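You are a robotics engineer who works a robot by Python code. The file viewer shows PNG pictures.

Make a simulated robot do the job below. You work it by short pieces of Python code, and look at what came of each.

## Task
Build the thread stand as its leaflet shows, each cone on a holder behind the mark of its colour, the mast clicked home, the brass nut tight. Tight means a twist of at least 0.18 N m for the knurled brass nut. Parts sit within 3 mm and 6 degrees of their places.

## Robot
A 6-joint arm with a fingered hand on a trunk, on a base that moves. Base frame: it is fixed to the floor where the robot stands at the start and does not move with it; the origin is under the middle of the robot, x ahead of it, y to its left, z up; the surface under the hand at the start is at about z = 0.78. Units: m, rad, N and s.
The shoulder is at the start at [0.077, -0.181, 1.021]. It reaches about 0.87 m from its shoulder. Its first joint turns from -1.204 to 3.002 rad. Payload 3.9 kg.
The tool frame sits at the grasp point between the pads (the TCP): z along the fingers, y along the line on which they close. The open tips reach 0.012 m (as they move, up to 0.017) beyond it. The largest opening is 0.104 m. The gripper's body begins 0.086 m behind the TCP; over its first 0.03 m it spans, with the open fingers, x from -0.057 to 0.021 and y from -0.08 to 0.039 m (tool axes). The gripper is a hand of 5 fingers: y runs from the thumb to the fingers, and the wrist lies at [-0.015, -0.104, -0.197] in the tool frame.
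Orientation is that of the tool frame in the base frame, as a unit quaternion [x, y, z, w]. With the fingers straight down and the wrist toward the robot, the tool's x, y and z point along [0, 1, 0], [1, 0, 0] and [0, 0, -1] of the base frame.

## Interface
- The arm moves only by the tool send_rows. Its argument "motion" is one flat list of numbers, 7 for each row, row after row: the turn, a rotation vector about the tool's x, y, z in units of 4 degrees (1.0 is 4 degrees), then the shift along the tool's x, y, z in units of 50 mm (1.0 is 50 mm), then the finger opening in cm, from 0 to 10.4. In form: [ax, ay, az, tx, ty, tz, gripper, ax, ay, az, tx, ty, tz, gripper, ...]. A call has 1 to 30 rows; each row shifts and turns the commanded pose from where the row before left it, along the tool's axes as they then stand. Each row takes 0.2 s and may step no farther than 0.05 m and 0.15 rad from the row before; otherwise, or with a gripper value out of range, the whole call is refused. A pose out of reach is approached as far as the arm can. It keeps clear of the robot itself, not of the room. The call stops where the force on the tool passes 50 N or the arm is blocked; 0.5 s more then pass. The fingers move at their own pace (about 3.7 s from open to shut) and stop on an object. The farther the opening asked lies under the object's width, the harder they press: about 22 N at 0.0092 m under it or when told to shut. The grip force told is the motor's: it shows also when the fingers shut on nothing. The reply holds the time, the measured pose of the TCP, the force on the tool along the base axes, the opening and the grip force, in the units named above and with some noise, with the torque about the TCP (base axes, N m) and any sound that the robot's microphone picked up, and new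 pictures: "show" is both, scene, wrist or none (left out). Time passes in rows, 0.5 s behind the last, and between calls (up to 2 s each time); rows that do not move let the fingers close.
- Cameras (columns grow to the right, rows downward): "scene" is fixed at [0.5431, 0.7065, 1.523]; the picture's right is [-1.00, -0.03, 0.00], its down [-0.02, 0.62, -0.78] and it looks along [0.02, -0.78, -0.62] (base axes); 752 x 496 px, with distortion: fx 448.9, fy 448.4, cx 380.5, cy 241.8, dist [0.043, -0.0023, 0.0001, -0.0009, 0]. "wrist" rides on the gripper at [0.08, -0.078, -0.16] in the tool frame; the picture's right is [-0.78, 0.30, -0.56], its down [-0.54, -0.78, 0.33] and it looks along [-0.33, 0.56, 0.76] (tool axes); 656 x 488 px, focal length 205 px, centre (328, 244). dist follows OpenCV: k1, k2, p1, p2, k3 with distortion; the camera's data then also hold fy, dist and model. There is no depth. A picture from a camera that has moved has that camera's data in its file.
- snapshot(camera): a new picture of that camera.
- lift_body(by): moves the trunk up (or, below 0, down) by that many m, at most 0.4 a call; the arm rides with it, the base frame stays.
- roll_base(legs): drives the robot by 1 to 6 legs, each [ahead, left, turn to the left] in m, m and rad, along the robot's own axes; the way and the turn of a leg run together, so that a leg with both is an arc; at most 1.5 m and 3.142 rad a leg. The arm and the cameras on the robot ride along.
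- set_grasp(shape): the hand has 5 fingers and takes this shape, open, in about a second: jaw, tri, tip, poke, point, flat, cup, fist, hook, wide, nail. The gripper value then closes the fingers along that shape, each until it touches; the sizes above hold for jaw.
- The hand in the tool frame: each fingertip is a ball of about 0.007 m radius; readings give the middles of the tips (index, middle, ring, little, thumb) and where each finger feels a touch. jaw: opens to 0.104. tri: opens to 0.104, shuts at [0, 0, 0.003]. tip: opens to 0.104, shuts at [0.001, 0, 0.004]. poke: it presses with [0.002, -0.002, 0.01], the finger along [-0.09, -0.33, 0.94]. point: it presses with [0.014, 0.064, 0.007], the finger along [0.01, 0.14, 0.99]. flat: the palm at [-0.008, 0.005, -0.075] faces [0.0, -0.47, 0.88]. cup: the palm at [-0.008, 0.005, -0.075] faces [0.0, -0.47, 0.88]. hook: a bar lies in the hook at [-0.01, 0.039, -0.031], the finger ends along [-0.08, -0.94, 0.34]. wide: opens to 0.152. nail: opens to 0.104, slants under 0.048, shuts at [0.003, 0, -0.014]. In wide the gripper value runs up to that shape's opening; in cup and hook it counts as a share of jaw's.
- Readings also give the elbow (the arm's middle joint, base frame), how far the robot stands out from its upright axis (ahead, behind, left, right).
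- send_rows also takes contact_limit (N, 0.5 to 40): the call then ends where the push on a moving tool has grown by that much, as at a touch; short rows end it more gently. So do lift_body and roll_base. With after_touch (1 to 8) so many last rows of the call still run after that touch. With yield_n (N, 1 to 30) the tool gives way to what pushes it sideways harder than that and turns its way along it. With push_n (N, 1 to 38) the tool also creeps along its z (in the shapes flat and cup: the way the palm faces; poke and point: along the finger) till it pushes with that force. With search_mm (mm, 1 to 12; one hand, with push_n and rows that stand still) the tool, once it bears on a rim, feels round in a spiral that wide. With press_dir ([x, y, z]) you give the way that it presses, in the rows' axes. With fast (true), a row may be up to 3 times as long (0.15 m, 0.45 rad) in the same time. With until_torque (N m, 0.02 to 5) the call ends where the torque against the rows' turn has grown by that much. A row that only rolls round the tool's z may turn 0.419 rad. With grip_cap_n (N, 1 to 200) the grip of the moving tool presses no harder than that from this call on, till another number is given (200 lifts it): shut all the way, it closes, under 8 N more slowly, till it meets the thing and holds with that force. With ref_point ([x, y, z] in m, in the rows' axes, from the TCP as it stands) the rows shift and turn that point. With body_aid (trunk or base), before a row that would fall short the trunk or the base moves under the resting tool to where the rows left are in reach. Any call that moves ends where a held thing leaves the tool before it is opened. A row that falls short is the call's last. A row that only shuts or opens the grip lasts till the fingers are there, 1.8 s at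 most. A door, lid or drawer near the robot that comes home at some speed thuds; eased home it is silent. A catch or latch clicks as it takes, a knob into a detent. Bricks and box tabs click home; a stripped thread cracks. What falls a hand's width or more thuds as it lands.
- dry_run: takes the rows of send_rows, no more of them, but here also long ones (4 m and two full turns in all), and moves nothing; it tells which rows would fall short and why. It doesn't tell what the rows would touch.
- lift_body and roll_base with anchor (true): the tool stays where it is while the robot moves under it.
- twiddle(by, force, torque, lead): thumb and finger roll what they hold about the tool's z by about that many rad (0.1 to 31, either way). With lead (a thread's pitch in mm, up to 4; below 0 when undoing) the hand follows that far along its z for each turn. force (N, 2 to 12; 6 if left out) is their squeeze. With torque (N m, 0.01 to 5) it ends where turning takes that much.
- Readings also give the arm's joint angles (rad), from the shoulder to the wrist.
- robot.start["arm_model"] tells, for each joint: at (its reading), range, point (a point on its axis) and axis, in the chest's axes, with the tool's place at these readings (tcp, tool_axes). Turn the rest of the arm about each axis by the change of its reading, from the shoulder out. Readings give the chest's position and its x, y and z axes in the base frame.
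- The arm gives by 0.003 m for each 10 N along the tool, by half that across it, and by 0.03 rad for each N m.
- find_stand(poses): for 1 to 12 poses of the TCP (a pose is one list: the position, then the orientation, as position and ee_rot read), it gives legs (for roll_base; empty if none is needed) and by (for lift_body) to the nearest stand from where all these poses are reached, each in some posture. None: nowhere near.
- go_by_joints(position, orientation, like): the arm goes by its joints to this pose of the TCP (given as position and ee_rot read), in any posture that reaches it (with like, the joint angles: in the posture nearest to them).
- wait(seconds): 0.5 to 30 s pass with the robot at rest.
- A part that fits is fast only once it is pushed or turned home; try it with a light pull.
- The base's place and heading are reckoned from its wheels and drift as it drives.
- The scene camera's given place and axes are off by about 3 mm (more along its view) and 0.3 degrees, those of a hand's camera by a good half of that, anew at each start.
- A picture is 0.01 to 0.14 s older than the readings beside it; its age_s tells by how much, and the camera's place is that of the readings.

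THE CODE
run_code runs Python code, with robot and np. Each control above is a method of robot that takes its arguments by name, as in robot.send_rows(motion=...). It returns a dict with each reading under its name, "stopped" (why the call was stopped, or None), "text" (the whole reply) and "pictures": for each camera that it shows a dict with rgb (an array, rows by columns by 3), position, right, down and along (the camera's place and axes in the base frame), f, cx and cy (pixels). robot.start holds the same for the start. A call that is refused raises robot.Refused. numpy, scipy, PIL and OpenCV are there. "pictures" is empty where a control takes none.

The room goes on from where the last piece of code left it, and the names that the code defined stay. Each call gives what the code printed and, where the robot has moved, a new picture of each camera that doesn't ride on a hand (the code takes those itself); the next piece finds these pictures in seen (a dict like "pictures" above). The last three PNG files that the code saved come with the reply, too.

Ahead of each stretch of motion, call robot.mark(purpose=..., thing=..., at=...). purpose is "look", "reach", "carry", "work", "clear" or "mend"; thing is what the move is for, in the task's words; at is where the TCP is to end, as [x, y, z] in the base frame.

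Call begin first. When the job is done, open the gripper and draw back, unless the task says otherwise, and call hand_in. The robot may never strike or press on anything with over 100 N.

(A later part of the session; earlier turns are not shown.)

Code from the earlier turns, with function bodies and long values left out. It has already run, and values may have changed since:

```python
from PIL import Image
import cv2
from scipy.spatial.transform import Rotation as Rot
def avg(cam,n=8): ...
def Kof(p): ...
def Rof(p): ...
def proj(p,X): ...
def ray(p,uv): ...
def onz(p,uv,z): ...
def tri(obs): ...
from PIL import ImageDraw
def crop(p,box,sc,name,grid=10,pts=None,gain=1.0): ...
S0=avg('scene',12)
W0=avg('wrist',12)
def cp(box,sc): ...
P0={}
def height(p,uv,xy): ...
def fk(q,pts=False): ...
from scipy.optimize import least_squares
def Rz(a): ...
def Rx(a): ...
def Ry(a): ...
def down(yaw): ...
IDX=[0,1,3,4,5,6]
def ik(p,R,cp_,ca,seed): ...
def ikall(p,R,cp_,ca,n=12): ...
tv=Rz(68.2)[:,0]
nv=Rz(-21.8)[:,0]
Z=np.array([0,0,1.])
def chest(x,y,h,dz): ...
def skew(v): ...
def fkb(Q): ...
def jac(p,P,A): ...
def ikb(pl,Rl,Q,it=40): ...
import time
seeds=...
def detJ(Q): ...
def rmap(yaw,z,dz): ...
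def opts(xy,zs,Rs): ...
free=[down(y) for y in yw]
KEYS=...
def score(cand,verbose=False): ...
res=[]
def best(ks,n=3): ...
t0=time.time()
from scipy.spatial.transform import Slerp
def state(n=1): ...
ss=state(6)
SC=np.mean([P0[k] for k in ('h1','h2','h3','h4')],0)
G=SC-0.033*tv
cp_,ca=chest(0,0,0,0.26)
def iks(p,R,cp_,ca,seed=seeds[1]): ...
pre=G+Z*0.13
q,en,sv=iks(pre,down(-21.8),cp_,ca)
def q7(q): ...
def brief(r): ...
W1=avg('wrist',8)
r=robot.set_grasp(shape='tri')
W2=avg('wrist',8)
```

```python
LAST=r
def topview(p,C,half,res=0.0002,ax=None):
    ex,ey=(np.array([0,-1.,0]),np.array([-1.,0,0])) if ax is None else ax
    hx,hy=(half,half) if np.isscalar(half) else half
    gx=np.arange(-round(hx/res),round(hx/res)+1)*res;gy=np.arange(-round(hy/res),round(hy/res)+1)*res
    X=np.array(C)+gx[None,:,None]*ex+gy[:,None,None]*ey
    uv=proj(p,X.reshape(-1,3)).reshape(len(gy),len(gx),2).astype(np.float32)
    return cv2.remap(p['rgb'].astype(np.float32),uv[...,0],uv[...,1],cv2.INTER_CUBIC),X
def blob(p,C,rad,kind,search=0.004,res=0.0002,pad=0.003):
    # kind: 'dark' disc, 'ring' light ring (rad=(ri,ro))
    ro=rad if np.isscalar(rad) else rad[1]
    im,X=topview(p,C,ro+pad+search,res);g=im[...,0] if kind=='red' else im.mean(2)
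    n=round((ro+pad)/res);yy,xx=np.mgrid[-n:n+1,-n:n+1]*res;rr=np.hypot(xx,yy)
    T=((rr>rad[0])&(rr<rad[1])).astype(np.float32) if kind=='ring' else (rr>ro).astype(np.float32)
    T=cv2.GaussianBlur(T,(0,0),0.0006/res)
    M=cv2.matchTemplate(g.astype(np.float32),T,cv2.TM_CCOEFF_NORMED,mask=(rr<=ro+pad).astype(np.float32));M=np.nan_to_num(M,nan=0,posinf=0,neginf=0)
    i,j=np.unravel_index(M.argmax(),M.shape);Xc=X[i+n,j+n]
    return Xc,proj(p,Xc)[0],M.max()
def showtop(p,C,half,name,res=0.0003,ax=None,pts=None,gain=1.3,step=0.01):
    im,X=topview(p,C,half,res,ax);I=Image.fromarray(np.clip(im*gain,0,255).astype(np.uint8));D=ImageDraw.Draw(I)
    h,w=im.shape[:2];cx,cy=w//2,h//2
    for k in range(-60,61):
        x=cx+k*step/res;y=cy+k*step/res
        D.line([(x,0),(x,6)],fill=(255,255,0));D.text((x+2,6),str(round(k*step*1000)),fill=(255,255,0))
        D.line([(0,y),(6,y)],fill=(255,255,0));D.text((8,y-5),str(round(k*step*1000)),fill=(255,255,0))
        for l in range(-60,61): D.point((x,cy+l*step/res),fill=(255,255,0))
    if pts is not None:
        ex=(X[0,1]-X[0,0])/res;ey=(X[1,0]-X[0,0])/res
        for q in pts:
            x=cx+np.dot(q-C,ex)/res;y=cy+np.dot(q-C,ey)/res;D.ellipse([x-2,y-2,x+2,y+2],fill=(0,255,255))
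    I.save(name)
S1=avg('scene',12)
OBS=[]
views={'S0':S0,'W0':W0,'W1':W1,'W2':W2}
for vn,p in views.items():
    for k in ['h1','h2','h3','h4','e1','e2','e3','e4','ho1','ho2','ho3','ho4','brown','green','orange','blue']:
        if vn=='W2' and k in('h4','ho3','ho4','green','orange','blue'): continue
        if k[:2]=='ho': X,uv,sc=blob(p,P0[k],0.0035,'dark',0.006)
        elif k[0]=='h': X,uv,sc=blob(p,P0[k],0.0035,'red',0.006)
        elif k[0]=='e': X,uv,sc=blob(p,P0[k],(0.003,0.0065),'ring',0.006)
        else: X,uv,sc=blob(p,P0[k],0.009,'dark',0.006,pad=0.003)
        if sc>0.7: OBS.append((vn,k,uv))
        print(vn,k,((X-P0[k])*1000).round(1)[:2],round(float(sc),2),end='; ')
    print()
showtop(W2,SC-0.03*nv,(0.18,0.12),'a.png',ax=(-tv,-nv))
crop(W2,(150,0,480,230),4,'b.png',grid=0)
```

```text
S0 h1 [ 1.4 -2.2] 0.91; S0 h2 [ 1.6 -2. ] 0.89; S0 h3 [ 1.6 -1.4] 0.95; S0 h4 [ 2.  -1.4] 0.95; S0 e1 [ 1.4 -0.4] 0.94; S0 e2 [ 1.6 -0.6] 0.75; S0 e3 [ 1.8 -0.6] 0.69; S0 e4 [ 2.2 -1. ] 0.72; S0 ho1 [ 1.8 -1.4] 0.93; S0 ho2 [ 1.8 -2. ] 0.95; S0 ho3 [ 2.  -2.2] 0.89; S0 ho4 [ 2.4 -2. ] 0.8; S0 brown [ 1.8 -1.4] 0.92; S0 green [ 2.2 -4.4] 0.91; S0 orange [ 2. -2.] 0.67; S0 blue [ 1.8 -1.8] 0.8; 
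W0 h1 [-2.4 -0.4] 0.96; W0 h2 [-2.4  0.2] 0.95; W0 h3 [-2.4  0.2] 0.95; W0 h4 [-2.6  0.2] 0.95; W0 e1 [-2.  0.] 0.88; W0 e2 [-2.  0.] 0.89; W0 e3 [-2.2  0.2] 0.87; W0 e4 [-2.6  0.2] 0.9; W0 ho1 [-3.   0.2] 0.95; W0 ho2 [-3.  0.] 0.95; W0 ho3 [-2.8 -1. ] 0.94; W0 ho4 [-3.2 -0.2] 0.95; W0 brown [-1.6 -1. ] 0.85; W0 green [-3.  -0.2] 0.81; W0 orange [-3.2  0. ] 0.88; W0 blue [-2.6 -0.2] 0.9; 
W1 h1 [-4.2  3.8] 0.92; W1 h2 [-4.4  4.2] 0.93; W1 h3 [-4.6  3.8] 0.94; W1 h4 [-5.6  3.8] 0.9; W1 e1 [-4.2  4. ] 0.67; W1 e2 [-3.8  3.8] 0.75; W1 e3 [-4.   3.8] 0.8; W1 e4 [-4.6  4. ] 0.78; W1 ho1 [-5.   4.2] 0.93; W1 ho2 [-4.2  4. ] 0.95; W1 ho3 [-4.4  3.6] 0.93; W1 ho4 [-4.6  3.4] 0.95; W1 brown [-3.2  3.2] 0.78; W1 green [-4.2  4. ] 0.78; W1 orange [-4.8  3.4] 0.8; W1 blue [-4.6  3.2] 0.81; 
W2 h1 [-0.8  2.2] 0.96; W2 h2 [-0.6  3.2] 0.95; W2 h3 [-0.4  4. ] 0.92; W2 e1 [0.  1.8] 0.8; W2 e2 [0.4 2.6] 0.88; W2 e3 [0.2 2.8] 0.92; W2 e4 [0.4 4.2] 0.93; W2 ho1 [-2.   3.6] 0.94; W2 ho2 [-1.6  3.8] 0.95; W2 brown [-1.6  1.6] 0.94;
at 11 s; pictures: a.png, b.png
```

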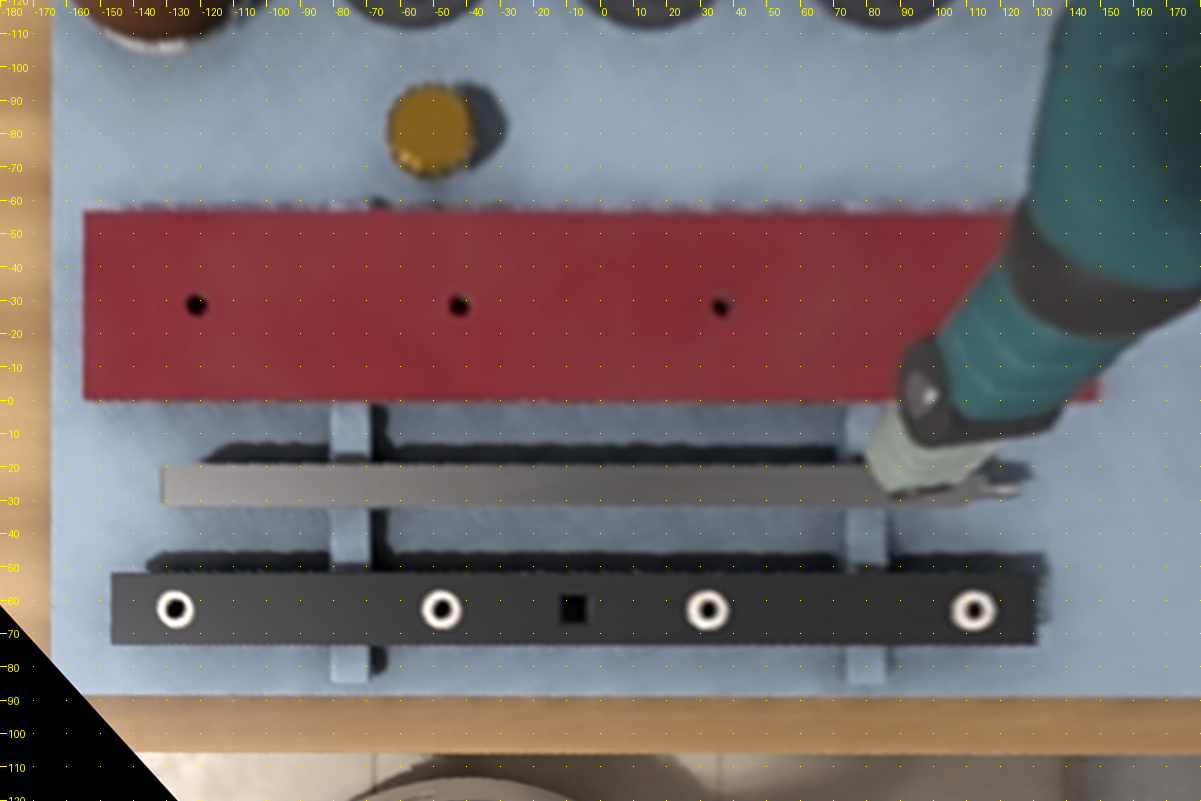

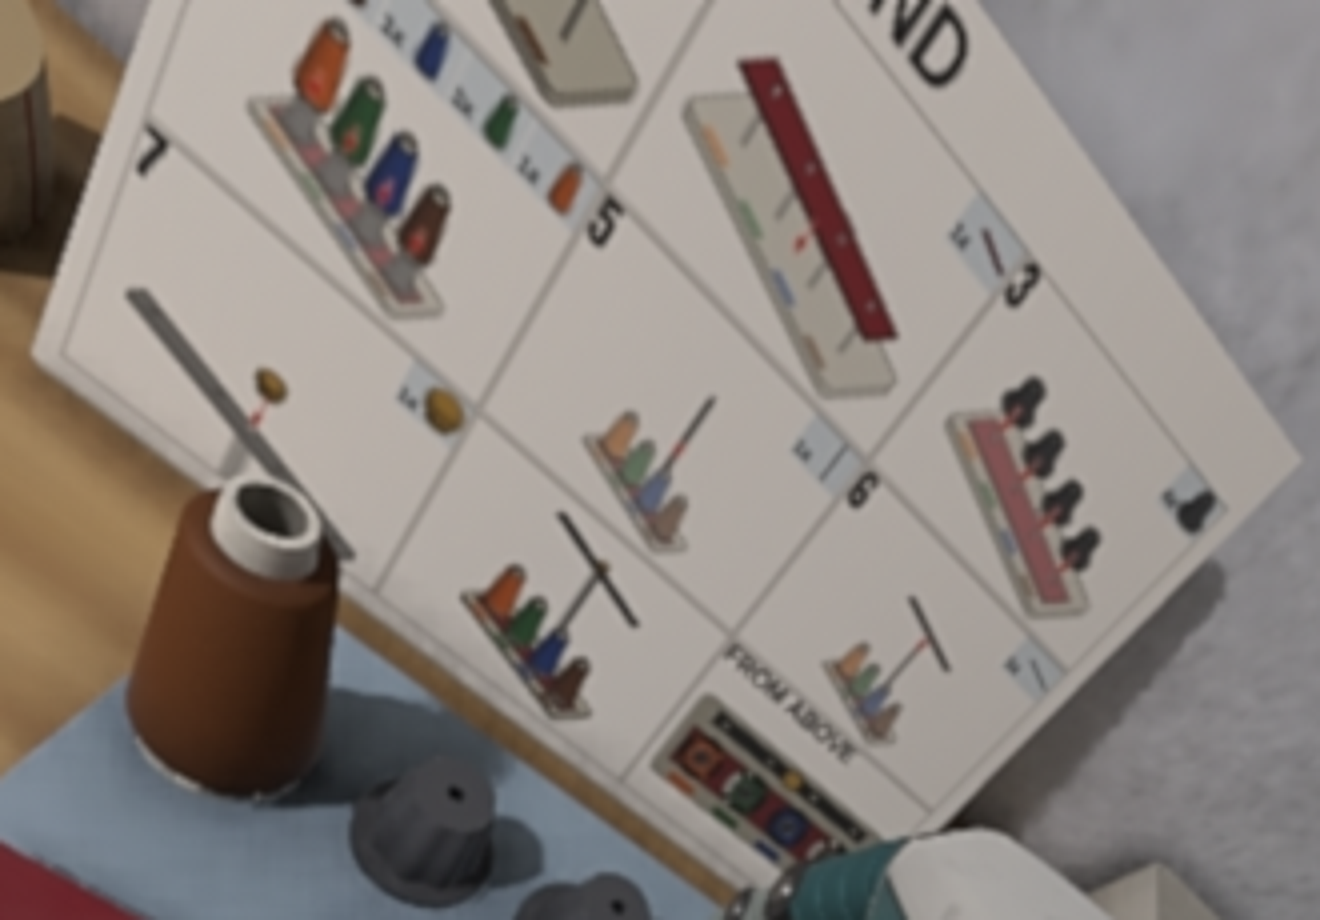

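```python
def pose(r): return np.array(r['position']),Rot.from_quat(r['ee_rot']).as_matrix()
for p,r_ in [(W0,robot.start),(W2,LAST)]:
    t_,R_=pose(r_);print((p['position']-t_)@R_,(Rof(p)@R_).ravel())
def ortho(M):
    u,s,v=np.linalg.svd(M);return u@v
def adj(p,x,dc=(0,0)):
    # x: shift (camera axes) and turn (camera axes)
    R=ortho(Rof(p));q=dict(p);q['position']=p['position']+x[:3]@R
    R2=Rot.from_rotvec(x[3:6]).as_matrix().T@R;q['right'],q['down'],q['along']=R2
    q['cx']=p['cx']+dc[0];q['cy']=p['cy']+dc[1];return q
def shiftcam(p,o,c=np.array([0.6,0,0])):
    q=dict(p);R=Rz(np.degrees(o[2]));q['position']=R@(p['position']-c)+c+np.array([o[0],o[1],0])
    for k in('right','down','along'):q[k]=R@p[k]
    return q
STAND={}
def BA(verbose=True):
    global CAL,PTS,VW
    vs=[v for v in views if v[0]=='W' and any(o[0]==v for o in OBS)];ks=sorted({o[1] for o in OBS});sts=sorted({STAND.get(v,0) for v in vs}-{0})
    nb=14+6*len(vs)+3*len(sts)
    def un(x):
        V={}
        for v in views:
            if v[0]=='S': V[v]=adj(views[v],x[6:12])
        for i,v in enumerate(vs):
            V[v]=adj(views[v],x[:6]+x[14+6*i:20+6*i],x[12:14])
            s=STAND.get(v,0)
            if s: j=14+6*len(vs)+3*sts.index(s);V[v]=shiftcam(V[v],x[j:j+3])
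        return V,dict(zip(ks,x[nb:].reshape(-1,3)))
    sig=np.r_[[.0015]*3,[.003]*3,[.003]*3,[.005]*3,[.5]*2,([.0004]*3+[.002]*3)*len(vs),[.01,.01,.02]*len(sts)]
    byv={}
    for v,k,uv in OBS: byv.setdefault(v,[]).append((k,uv))
    def f(x):
        V,P=un(x);out=[x[:nb]/sig]
        for v,l in byv.items(): out.append(((proj(V[v],[P[k] for k,_ in l])-np.array([u for _,u in l]))/0.2).ravel())
        out.append(np.array([(P[k]-P0[k])/0.02 for k in ks]).ravel())
        for g in GROUPS:
            g=[k for k in g if k in P]
            if len(g)>1: z=np.array([P[k][2] for k in g]);out.append((z-z.mean())/0.0002)
        for g in ROWS:
            for a_,b_ in zip(g,g[1:]):
                if a_ in P and b_ in P: out.append([(np.linalg.norm(P[a_]-P[b_])-0.08)/PITCHSIG])
        return np.concatenate(out)
    s=least_squares(f,np.r_[np.zeros(nb),np.array([P0[k] for k in ks]).ravel()],x_scale=np.r_[sig,[.001]*3*len(ks)],loss='soft_l1',f_scale=2)
    VW,PTS=un(s.x);CAL=s.x[:14]
    sd=np.sqrt(np.diag(np.linalg.inv(s.jac.T@s.jac)))
    if verbose:
        print('cost',s.cost,len(s.fun));print('wrist',CAL[:6]*1000,CAL[12:],'sd',sd[:6]*1000);print('scene',CAL[6:12]*1000);print('stands',s.x[14+6*len(vs):nb]*1000)
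    return s,sd
GROUPS=[['h1','h2','h3','h4'],['e1','e2','e3','e4'],['ho1','ho2','ho3','ho4'],['brown','green','orange','blue']];ROWS=GROUPS[:2];PITCHSIG=0.001
s,sd=BA()
for k,v in PTS.items():print(k,v)
print(s.x[14:32].reshape(-1,6)*1000,sd[-3:],np.linalg.norm(PTS['e1']-PTS['e4'])/3,np.linalg.norm(PTS['h1']-PTS['h4'])/3)
```

```text
[ 0.0806 -0.0774 -0.1612] [-0.7759  0.2955 -0.5574 -0.5347 -0.7769  0.3323 -0.3349  0.5559  0.7608]
[ 0.0821 -0.0766 -0.1587] [-0.776   0.2951 -0.5573 -0.5336 -0.7785  0.3306 -0.3364  0.5539  0.7617]
cost 11.984782540931246 212
wrist [ 0.8588  0.2527  0.4992  1.2716  3.4843 -2.3255] [-0.2474  0.1597] sd [1.3649 1.3263 1.3572 2.1607 2.1941 1.862 ]
scene [-1.3914  0.9096 -3.1289 -1.8781  2.1659 -0.8948]
stands []
blue [ 0.4317 -0.4583  0.8954]
brown [ 0.6974 -0.1512  0.8953]
e1 [ 0.5042 -0.0832  0.8023]
e2 [ 0.4745 -0.1574  0.8024]
e3 [ 0.4448 -0.2316  0.8024]
e4 [ 0.4152 -0.3058  0.8024]
green [ 0.6177 -0.4516  0.8954]
h1 [ 0.5876 -0.1226  0.7992]
h2 [ 0.5581 -0.1965  0.7991]
h3 [ 0.5284 -0.2707  0.7991]
h4 [ 0.4987 -0.3447  0.799 ]
ho1 [ 0.6747 -0.2272  0.8278]
ho2 [ 0.647  -0.2968  0.8278]
ho3 [ 0.6192 -0.366   0.8278]
ho4 [ 0.5552 -0.4279  0.8278]
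orange [ 0.5104 -0.4897  0.8954]
[[-0.2881 -0.0419  0.0672  0.5375 -0.9229 -0.5639]
 [ 0.1738 -0.0005  0.0247  0.2037  2.1943 -0.1653]
 [ 0.1633  0.0604 -0.0568 -0.1834  0.3155 -0.2406]] [0.0016 0.0015 0.0016] 0.07991593547879151 0.07974531754954466
at 11 s; pictures: none, as the robot has not moved
```

```python
MP=np.array([0.08,-0.078,-0.16]);MR=ortho(np.array([[-0.776,0.2953,-0.5573],[-0.5342,-0.7777,0.3315],[-0.3356,0.5549,0.7612]]))
def tool_of(p):
    R=ortho(Rof(p)).T@MR;return p['position']-R@MP,R
CMD=[pre.copy(),down(-21.8)];GR=10.4;LOG=[]
def rows_of(poses,grips):
    p,R=CMD;out=[]
    for (p2,R2),g in zip(poses,grips):
        out+=list(np.degrees(Rot.from_matrix(R.T@R2).as_rotvec())/4)+list(R.T@(p2-p)/0.05)+[g];p,R=p2,R2
    return [float(v) for v in out]
def path(wps,v=0.03,w=0.12,nmin=1,blend=0.0,ease=True):
    P=[CMD[0]]+[np.array(a_[0],float) for a_ in wps];Rs=[CMD[1]]+[a_[1] for a_ in wps]
    L=[max(np.linalg.norm(P[i+1]-P[i])/v,Rot.from_matrix(Rs[i].T@Rs[i+1]).magnitude()/w,1e-3) for i in range(len(wps))]
    S=np.r_[0,np.cumsum(L)];n=max(nmin,int(np.ceil(S[-1]*(1.25 if ease else 1)-1e-6)));u=np.arange(1,n+1)/n
    if ease and n>2: u=u-0.25*np.sin(2*np.pi*u)/(2*np.pi)
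    sl=Slerp(S,Rot.from_matrix(Rs));P=np.array(P);out=[]
    at=lambda s:np.array([np.interp(s,S,P[:,k]) for k in range(3)])
    for s in np.clip(u*S[-1],0,S[-1]):
        b_=min(blend/v,s,S[-1]-s)
        out.append((np.mean([at(s+k*b_) for k in np.linspace(-1,1,9)],0),sl(s).as_matrix()))
    return out
def rep(r):
    p,R=pose(r)
    ex={k:r[k] for k in r if k not in('text','pictures','elbow','stands out','chest axes','trunk travel left (down, up)','time_s','position','ee_rot','shape','chest position','robot x, y, heading','fingertips')}
    print('t',r['time_s'],'pos',p,'err mm',((p-CMD[0])*1000).round(1),'mrad',(Rot.from_matrix(R@CMD[1].T).as_rotvec()*1000).round(1),ex)
def send(poses,g=None,**kw):
    global GR,LAST
    if g is None:g=GR
    grips=[g]*len(poses) if np.isscalar(g) else list(g)
    for i in range(0,len(poses),30):
        r=robot.send_rows(motion=rows_of(poses[i:i+30],grips[i:i+30]),**kw);LAST=r;GR=grips[i:i+30][-1]
        if r['stopped'] or 'push_n' in kw or 'yield_n' in kw: CMD[:]=pose(r)
        else: CMD[:]=poses[i:i+30][-1]
        if r['stopped']:break
    LOG.append((r,CMD[0].copy(),CMD[1].copy()));rep(r);return r
def go(p,R=None,g=None,v=0.03,nmin=1,**kw): return send(path([(p,CMD[1] if R is None else R)],v=v,nmin=nmin),g,**kw)
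def hold(n,g=None,**kw): return send([tuple(CMD)]*n,g,**kw)
def mark(pu,th,at): robot.mark(purpose=pu,thing=th,at=[float(v) for v in at])
CUR=0
def look(name=None,n=8):
    p=avg('wrist',n);t_,R_=tool_of(p);p['tool']=(t_,R_);p['r']=LAST
    print('cam-tool minus cmd',((t_-CMD[0])*1000).round(1),(Rot.from_matrix(R_@CMD[1].T).as_rotvec()*1000).round(1))
    if name: views[name]=p;STAND[name]=CUR
    return adj(p,CAL[:6],CAL[12:14])
def scene(n=12): return adj(avg('scene',n),CAL[6:12])
def tips(p): t_,R_=p['tool'];return t_+np.array(p['r']['fingertips'])@R_.T
SC=np.mean([PTS[k] for k in ('h1','h2','h3','h4')],0);d_=PTS['h1']-PTS['h4'];print(SC,np.degrees(np.arctan2(d_[1],d_[0])))
G=SC-0.033*tv+0.001*nv
r=go(G+Z*0.032,g=6.6,v=0.02,nmin=8,show='wrist');print(r['fingertips'])
print(tool_of(r['pictures']['wrist'])[0])
W=look('W3');crop(W,(200,160,420,380),5,'a.png',pts=tips(W),gain=1.3)
showtop(W,SC-0.03*nv,(0.18,0.12),'b.png',ax=(-tv,-nv),pts=tips(W))
S=scene();crop(S,(340,130,470,250),9,'c.png',pts=tips(W),gain=1.3)
```

```text
[ 0.5432 -0.2336  0.7991] 68.1996227021245
t 12.6 pos [ 0.5316 -0.2645  0.8315] err mm [-0.3  0.1  0.4] mrad [-1.1  1.7  3.4] {'stopped': None, 'force': [0.0, -0.2, 0.3], 'moment': [0.0, 0.0, 0.01], 'finger_gap': 0.0658, 'finger_force': 0.0, 'joint angles': [0.274, -0.01, 0.0, 1.499, -0.258, -1.162, 0.407], "joints allow a turn about the tool's z of": [1.92, -2.094]}
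[[0.0087, 0.0397, 0.0038], [-0.008, 0.0405, 0.0041], [-0.0246, -0.0075, -0.0551], [-0.0359, -0.0079, -0.0625], [0.0008, -0.0417, 0.0036]]
[ 0.5324 -0.2632  0.8308]
cam-tool minus cmd [ 0.5  1.4 -0.3] [-0.9  0.   2.6]
at 13 s; pictures: scene, a.png, b.png, c.png
```

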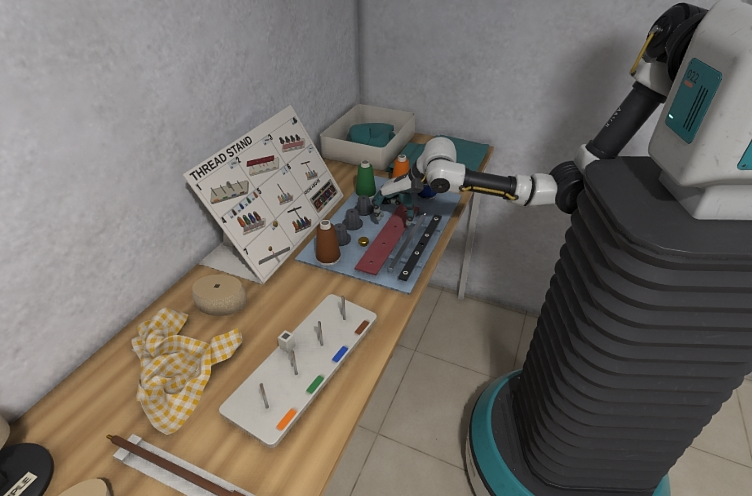

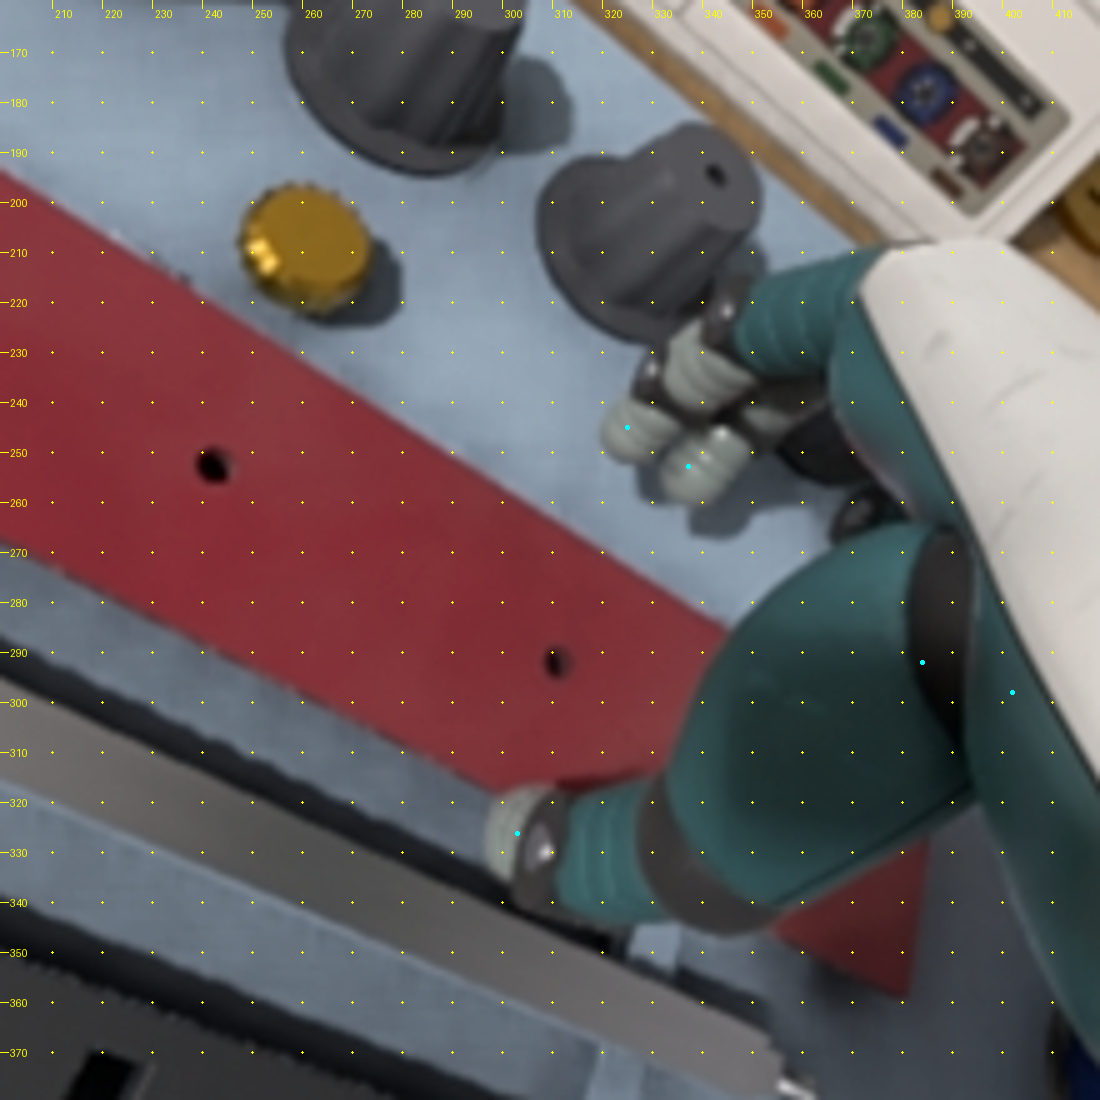

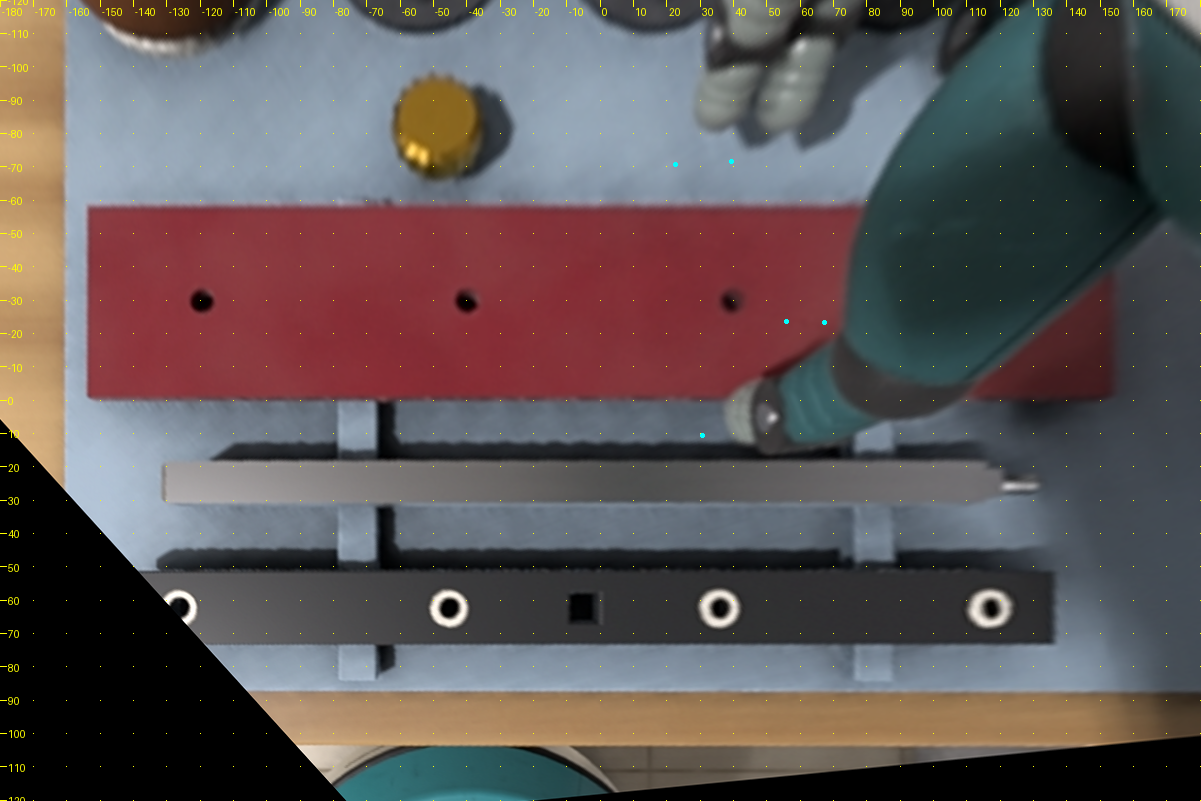

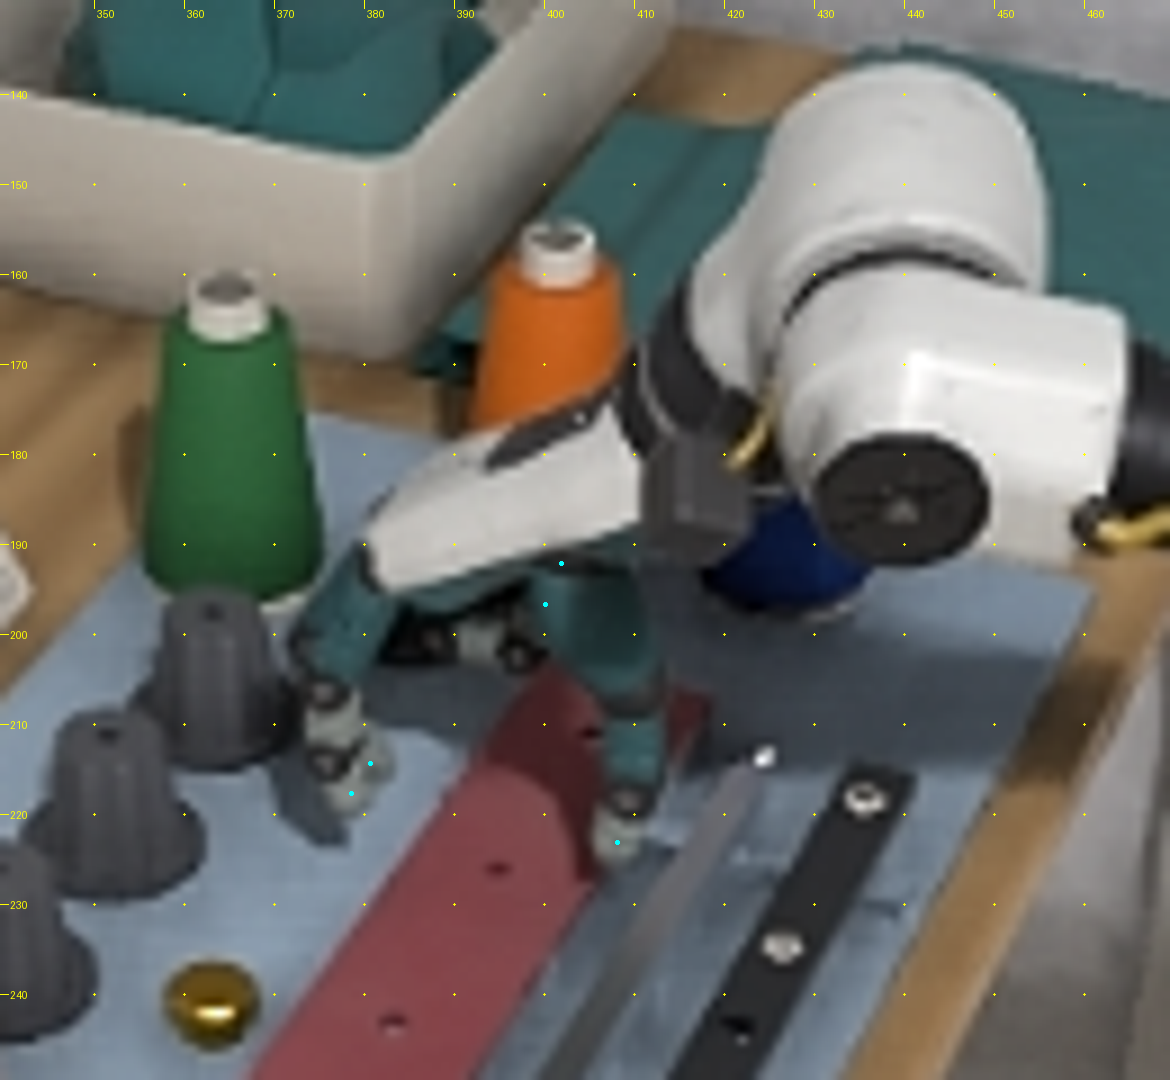

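```python
def addobs(vn,p,ks,thr=0.8,search=0.004):
    for k in ks:
        C=PTS.get(k,P0.get(k))
        if k[:2]=='ho': X,uv,sc=blob(p,C,0.003,'dark',search)
        elif k[0]=='h': X,uv,sc=blob(p,C,0.0035,'red',search)
        elif k[0]=='e': X,uv,sc=blob(p,C,(0.003,0.006),'ring',search)
        else: X,uv,sc=blob(p,C,(0.009,0.0125),'ring',search)
        if sc>thr: OBS.append((vn,k,uv))
        print(vn,k,((X-C)*1000).round(1)[:2],round(float(sc),2),end='; ')
    print()
addobs('W3',W,['h1','h2','h3','e2','e3','e4','ho1','ho2','brown'])
s,sd=BA();print([PTS[k] for k in('h1','h3','e2','ho1')])
SC=np.mean([PTS[k] for k in ('h1','h2','h3','h4')],0)
G2=np.r_[(G+0.001*nv-0.002*tv)[:2],SC[2]+0.0015];print(G2)
r=go(G2,v=0.008,contact_limit=4)
if not r['stopped']:
    r=hold(4,g=4.8,grip_cap_n=10);print(r['text'])
W=look();crop(W,(180,160,400,380),5,'a.png',pts=tips(W),gain=1.3)
S=scene();crop(S,(340,150,470,270),9,'c.png',pts=tips(W),gain=1.3)
```

```text
W3 h1 [-0.4  0.2] 0.98; W3 h2 [-0.2  0.4] 0.96; W3 h3 [0.  0.6] 0.95; W3 e2 [0.  0.2] 0.91; W3 e3 [0.  0.4] 0.96; W3 e4 [0.  0.4] 0.96; W3 ho1 [-0.8  0.4] 0.98; W3 ho2 [-0.6  0.8] 0.97; W3 brown [-1.   0.2] 0.53; 
cost 12.806607589957295 234
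wrist [ 0.919   0.3216  0.4853  1.3867  3.3475 -2.1973] [-0.2222  0.1212] sd [1.3578 1.3167 1.3476 2.0985 1.9844 1.7723]
scene [-1.5186  1.0427 -3.529  -2.0902  2.2919 -1.1182]
stands []
[array([ 0.5875, -0.1224,  0.7988]), array([ 0.5284, -0.2705,  0.7987]), array([ 0.4744, -0.1573,  0.802 ]), array([ 0.6747, -0.2272,  0.8274])]
[ 0.5321 -0.2668  0.8002]
t 14.2 pos [ 0.532  -0.2657  0.8024] err mm [-0.1  1.1  2.2] mrad [-1.7 -1.1  3.4] {'stopped': None, 'force': [-0.1, -0.6, 0.9], 'moment': [0.0, 0.01, 0.02], 'finger_gap': 0.0658, 'finger_force': 0.0, 'joint angles': [0.265, -0.005, 0.0, 1.408, -0.265, -1.065, 0.435], "joints allow a turn about the tool's z of": [1.745, -1.92]}
t 16.1 pos [ 0.5319 -0.2656  0.8023] err mm [-0.2  1.2  2.1] mrad [-1.7 -1.1  3.4] {'stopped': None, 'force': [-0.1, -0.1, -0.7], 'mean force': [-0.02, 0.04, 0.14], 'moment': [0.01, 0.04, -0.01], 'finger_gap': 0.0527, 'finger_force': 10.2, 'touch': [[0.0084, 0.0298, 0.0036], [-0.009, 0.0286, 0.0042], None, None, [0.0006, -0.0287, 0.0025]], 'joint angles': [0.264, -0.005, 0.0, 1.408, -0.265, -1.066, 0.435], "joints allow a turn about the tool's z of": [1.745, -1.92]}
time_s: 16.1
position: [0.5319, -0.2656, 0.8023]
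ee_rot: [0.827, 0.562, 0.0, 0.001]
force: [-0.1, -0.1, -0.7]
mean force: [-0.02, 0.04, 0.14]
moment: [0.01, 0.04, -0.01]
finger_gap: 0.0527
finger_force: 10.2
shape: tri
fingertips: [[0.0079, 0.0343, 0.0046], [-0.0084, 0.0343, 0.0043], [-0.0241, -0.0058, -0.0637], [-0.0373, -0.0056, -0.0684], [0.0, -0.0353, 0.0029]]
touch: [[0.0084, 0.0298, 0.0036], [-0.009, 0.0286, 0.0042], -, -, [0.0006, -0.0287, 0.0025]]
joint angles: [0.264, -0.005, 0.0, 1.408, -0.265, -1.066, 0.435]
elbow: [0.1247, -0.1778, 0.9871]
joints allow a turn about the tool's z of: [1.745, -1.92]
trunk travel left (down, up): [-0.402, 0.055]
robot x, y, heading: [-0.0015, 0.0001, 0.0]
stands out: [0.594, 0.284, 0.284, 0.332]
chest position: [-0.0259, -0.003, 1.2967]
chest axes: [[0.9999, 0.0, -0.0102], [0.0, 1.0, 0.0021], [0.0102, -0.0021, 0.9999]]
cam-tool minus cmd [ 0.3 -0.6  0.6] [-0.7 -1.3  3.9]
at 16 s; pictures: scene, a.png, c.png
```

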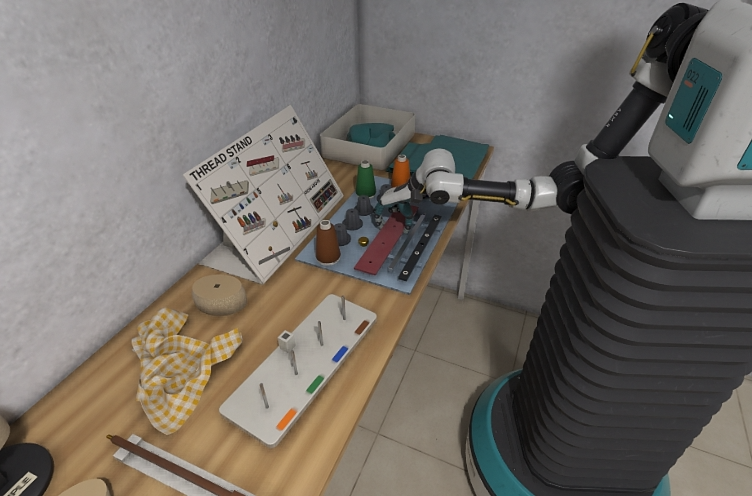

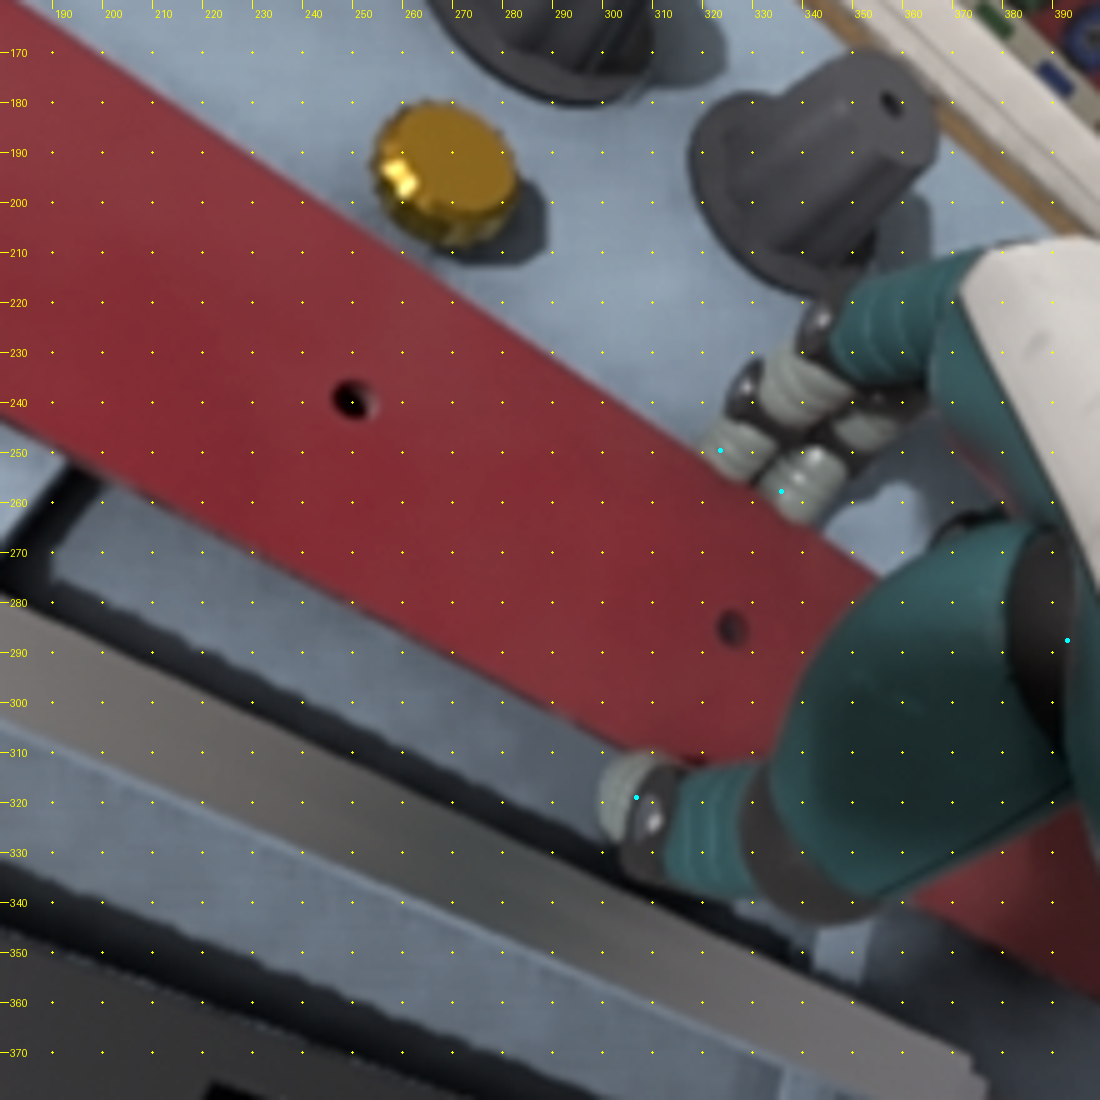

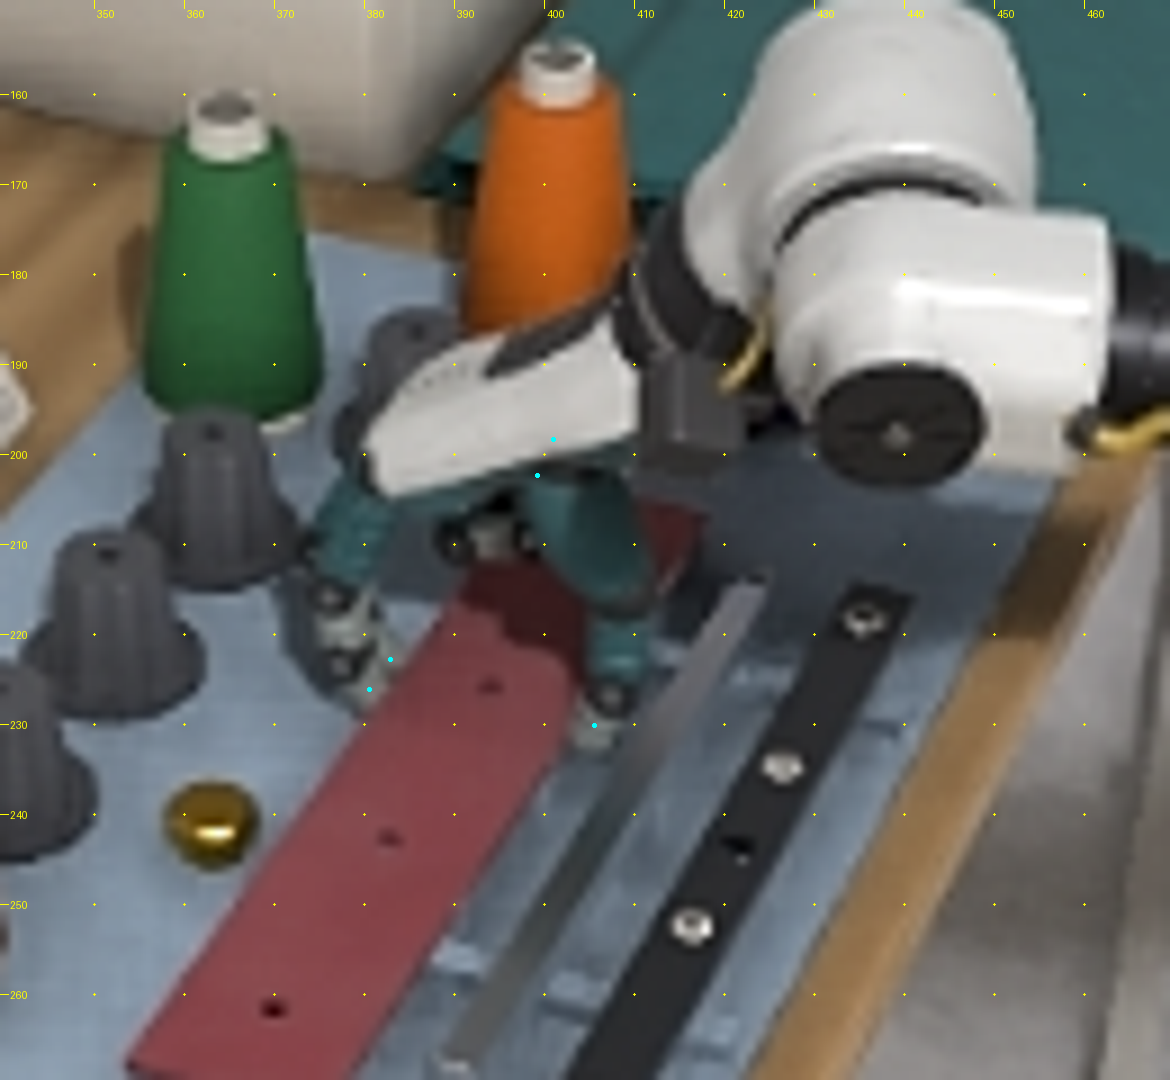

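```python
Wg=W
CP=np.array(LAST['chest position'])-np.r_[LAST['robot x, y, heading'][:2],0];CA=np.array(LAST['chest axes']).T
def build(ks):
    return ks,np.array([p for k in ks for o in KEYS[k] for p,R in o]),np.array([R for k in ks for o in KEYS[k] for p,R in o])
res=[];t0=time.time()
for h in (-30,-20,-10,0,10,20):
  for x_ in np.arange(-0.05,0.31,0.035):
   for y_ in np.arange(0.1,0.61,0.035):
        if np.dot([x_,y_,0],nv)<0.12: res.append(((h,round(x_,3),round(y_,3)),score((x_,y_,h,0))))
print(time.time()-t0)
def best(ks,n=3):
    print(ks,[(tuple(map(float,c_)),float(round(min(o[k] for k in ks),2)),min(ks,key=o.get)) for c_,o in sorted(res,key=lambda r:-min(r[1][k] for k in ks))[:n]])
best(['stripP','ho1','ho2','ho3','ho4','pin1','pin2','pin3','pin4']);best(['stripP','ho1','ho2','pin3','pin4']);best(['ho3','ho4','pin1','pin2','brown','blue']);best(['ho3','ho4','pin1','pin2','brown','blue','green','pin3']);best(['orange','pin4','green','pin3']);best(['orange','pin4']);best(['mast']);best(['mast','bar','top','nut']);best(['bar','top'])
r=robot.dry_run(motion=rows_of([(np.array([0.55,-0.2,0.92]),down(-29)),(np.array([0.6,-0.15,0.9]),down(-29)),(np.array([0.6,-0.15,0.81]),down(-29)),(np.array([0.6,-0.1,0.81]),down(-29))],[4.8]*4));print(r)
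print(iks([0.6,-0.15,0.81],down(-29),CP,CA))
```

```text
58.645004749298096
['stripP', 'ho1', 'ho2', 'ho3', 'ho4', 'pin1', 'pin2', 'pin3', 'pin4'] [((10.0, 0.09, 0.24), 0.2, 'stripP'), ((10.0, 0.125, 0.275), 0.19, 'ho4'), ((10.0, 0.09, 0.275), 0.18, 'ho4')]
['stripP', 'ho1', 'ho2', 'pin3', 'pin4'] [((10.0, 0.125, 0.31), 0.34, 'ho2'), ((10.0, 0.16, 0.31), 0.31, 'stripP'), ((20.0, 0.055, 0.24), 0.31, 'ho2')]
['ho3', 'ho4', 'pin1', 'pin2', 'brown', 'blue'] [((0.0, 0.09, 0.24), 0.24, 'ho3'), ((10.0, -0.015, 0.135), 0.2, 'blue'), ((-10.0, 0.195, 0.31), 0.19, 'ho4')]
['ho3', 'ho4', 'pin1', 'pin2', 'brown', 'blue', 'green', 'pin3'] [((0.0, 0.125, 0.205), 0.07, 'blue'), ((0.0, 0.125, 0.17), 0.07, 'pin3'), ((0.0, 0.09, 0.17), 0.06, 'pin3')]
['orange', 'pin4', 'green', 'pin3'] [((10.0, 0.09, 0.205), 0.16, 'pin4'), ((10.0, 0.125, 0.24), 0.14, 'orange'), ((0.0, 0.195, 0.275), 0.11, 'pin4')]
['orange', 'pin4'] [((10.0, 0.09, 0.205), 0.16, 'pin4'), ((10.0, 0.09, 0.24), 0.16, 'orange'), ((0.0, 0.195, 0.31), 0.15, 'orange')]
['mast'] [((10.0, 0.055, 0.24), 0.29, 'mast'), ((10.0, 0.02, 0.205), 0.28, 'mast'), ((20.0, -0.05, 0.205), 0.28, 'mast')]
['mast', 'bar', 'top', 'nut'] [((0.0, 0.02, 0.275), 0.17, 'top'), ((10.0, 0.02, 0.135), 0.13, 'top'), ((0.0, 0.02, 0.24), 0.12, 'top')]
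['bar', 'top'] [((-10.0, 0.055, 0.45), 0.28, 'top'), ((-10.0, 0.09, 0.45), 0.28, 'top'), ((-10.0, 0.125, 0.485), 0.27, 'bar')]
{'stopped': None, 'text': "would fall short: row 1, 2, 3, 4 (row 1: the arm would meet the robot's body; short by 0.023 m and 0.017 rad; another posture of the arm reaches the last pose; with body_aid the robot looks for a place from which the rows are in reach)\nfingertips at the last pose, as now bent (base frame): [[0.634, -0.109, 0.806], [0.625, -0.124, 0.806], [0.583, -0.119, 0.874], [0.577, -0.129, 0.879], [0.569, -0.083, 0.807]]", 'would fall short': "row 1, 2, 3, 4 (row 1: the arm would meet the robot's body; short by 0.023 m and 0.017 rad; another posture of the arm reaches the last pose; with body_aid the robot looks for a place from which the rows are in reach)", 'fingertips at the last pose, as now bent (base frame)': [[0.634, -0.109, 0.806], [0.625, -0.124, 0.806], [0.583, -0.119, 0.874], [0.577, -0.129, 0.879], [0.569, -0.083, 0.807]], 'pictures': {}}
(array([ 0.5112, -0.2398,  0.9909, -0.6445, -1.0066,  0.7768]), np.float64(2.712125668641537e-16), np.float64(0.07884206621333105))
at 16 s; pictures: scene
```

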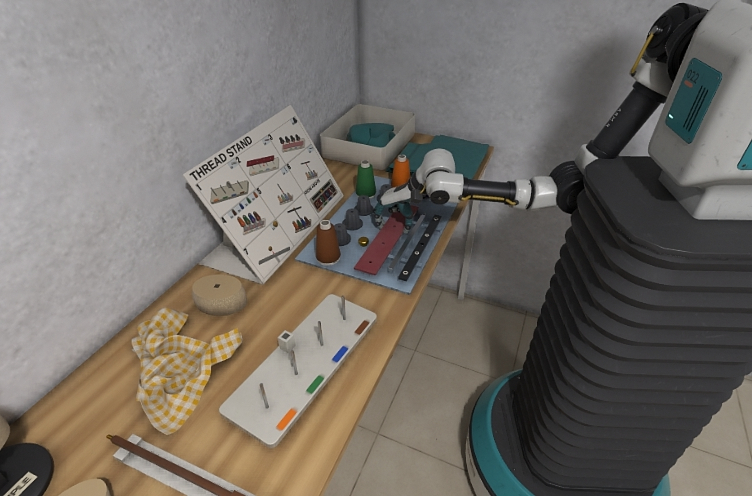

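```python
def chestnow(): return np.array(LAST['chest position']),np.array(LAST['chest axes']).T
def qnow(): return np.array(LAST['joint angles'])[IDX]
def fkw(q):
    cp_,ca=chestnow();p,R,P,A=fkb(np.array(q,float)[None]);return cp_+ca@p[0],ortho(ca@R[0])
def dry(poses): return robot.dry_run(motion=rows_of(poses,[GR]*len(poses)))['would fall short']
t0=time.time();qq=qnow()
for q1,q4 in [(-0.1,1.9),(0.1,1.8),(0.3,1.7),(0.5,1.5),(0.7,1.3),(0.9,1.0),(1.1,0.9)]:
    for q2 in np.arange(0.05,-0.41,-0.04):
        qa=np.array([q1,0.15,q4,-0.3,-1.3,0.3]);qb=qa.copy();qb[1]=q2
        s_=dry([fkw(qa),fkw(qb)])
        if 'row' in s_[:5]: print(q1,round(q2,2),s_[:100]);break
    else: print(q1,'free',s_)
print(time.time()-t0)
```

```text
Traceback (most recent call last):
  File "code18", line 11, in <module>
    s_=dry([fkw(qa),fkw(qb)])
  File "code18", line 6, in dry
    def dry(poses): return robot.dry_run(motion=rows_of(poses,[GR]*len(poses)))['would fall short']
                           ~~~~~~~~~~~~~~~~~~~~~~~~~~~~~~~~~~~~~~~~~~~~~~~~~~~~^^^^^^^^^^^^^^^^^^^^
KeyError: 'would fall short'
at 16 s; pictures: scene
```

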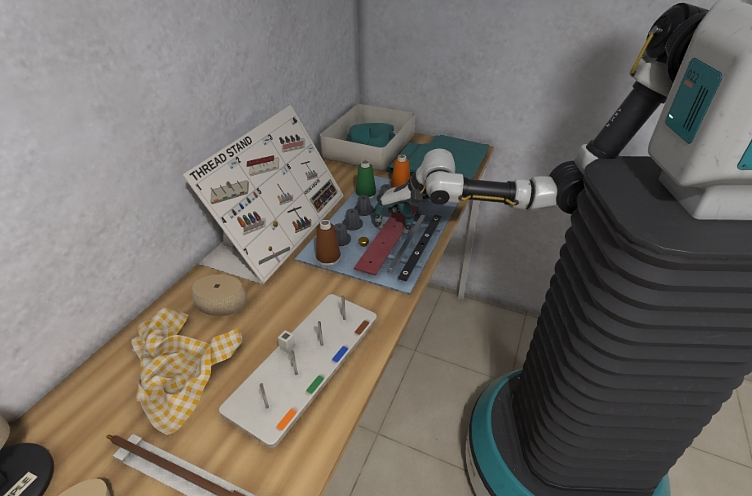

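```python
def dry(poses): return robot.dry_run(motion=rows_of(poses,[GR]*len(poses))).get('would fall short','ok')
t0=time.time()
for q1,q4 in [(-0.1,1.9),(0.1,1.8),(0.3,1.7),(0.5,1.5),(0.7,1.3),(0.9,1.0),(1.1,0.9)]:
    for q2 in np.arange(0.05,-0.41,-0.04):
        qa=np.array([q1,0.15,q4,-0.3,-1.3,0.3]);qb=qa.copy();qb[1]=q2
        s_=dry([fkw(qa),fkw(qb)])
        if s_!='ok': print(q1,round(q2,2),s_[:100]);break
    else: print(q1,'free',s_)
print(time.time()-t0)
```

```text
-0.1 -0.03 row 2 (row 2: the arm would meet the robot's body; short by 0.02 m and 0.052 rad; the last pose is i
0.1 -0.11 row 2 (row 2: the arm would meet the robot's body; short by 0.018 m and 0.035 rad; the last pose is 
0.3 -0.19 row 2 (row 2: the arm would meet the robot's body; short by 0.018 m and 0.035 rad; the last pose is 
0.5 -0.23 row 2 (row 2: the arm would meet the robot's body; short by 0.008 m and 0.017 rad; the last pose is 
0.7 -0.31 row 2 (row 2: the arm would meet the robot's body; short by 0.025 m and 0.035 rad; the last pose is 
0.9 -0.35 row 2 (row 2: the arm would meet the robot's body; short by 0.02 m and 0.035 rad; the last pose is i
1.1 -0.39 row 2 (row 2: the arm would meet the robot's body; short by 0.023 m and 0.035 rad; the last pose is 
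10.53915524482727
at 16 s; pictures: scene
```

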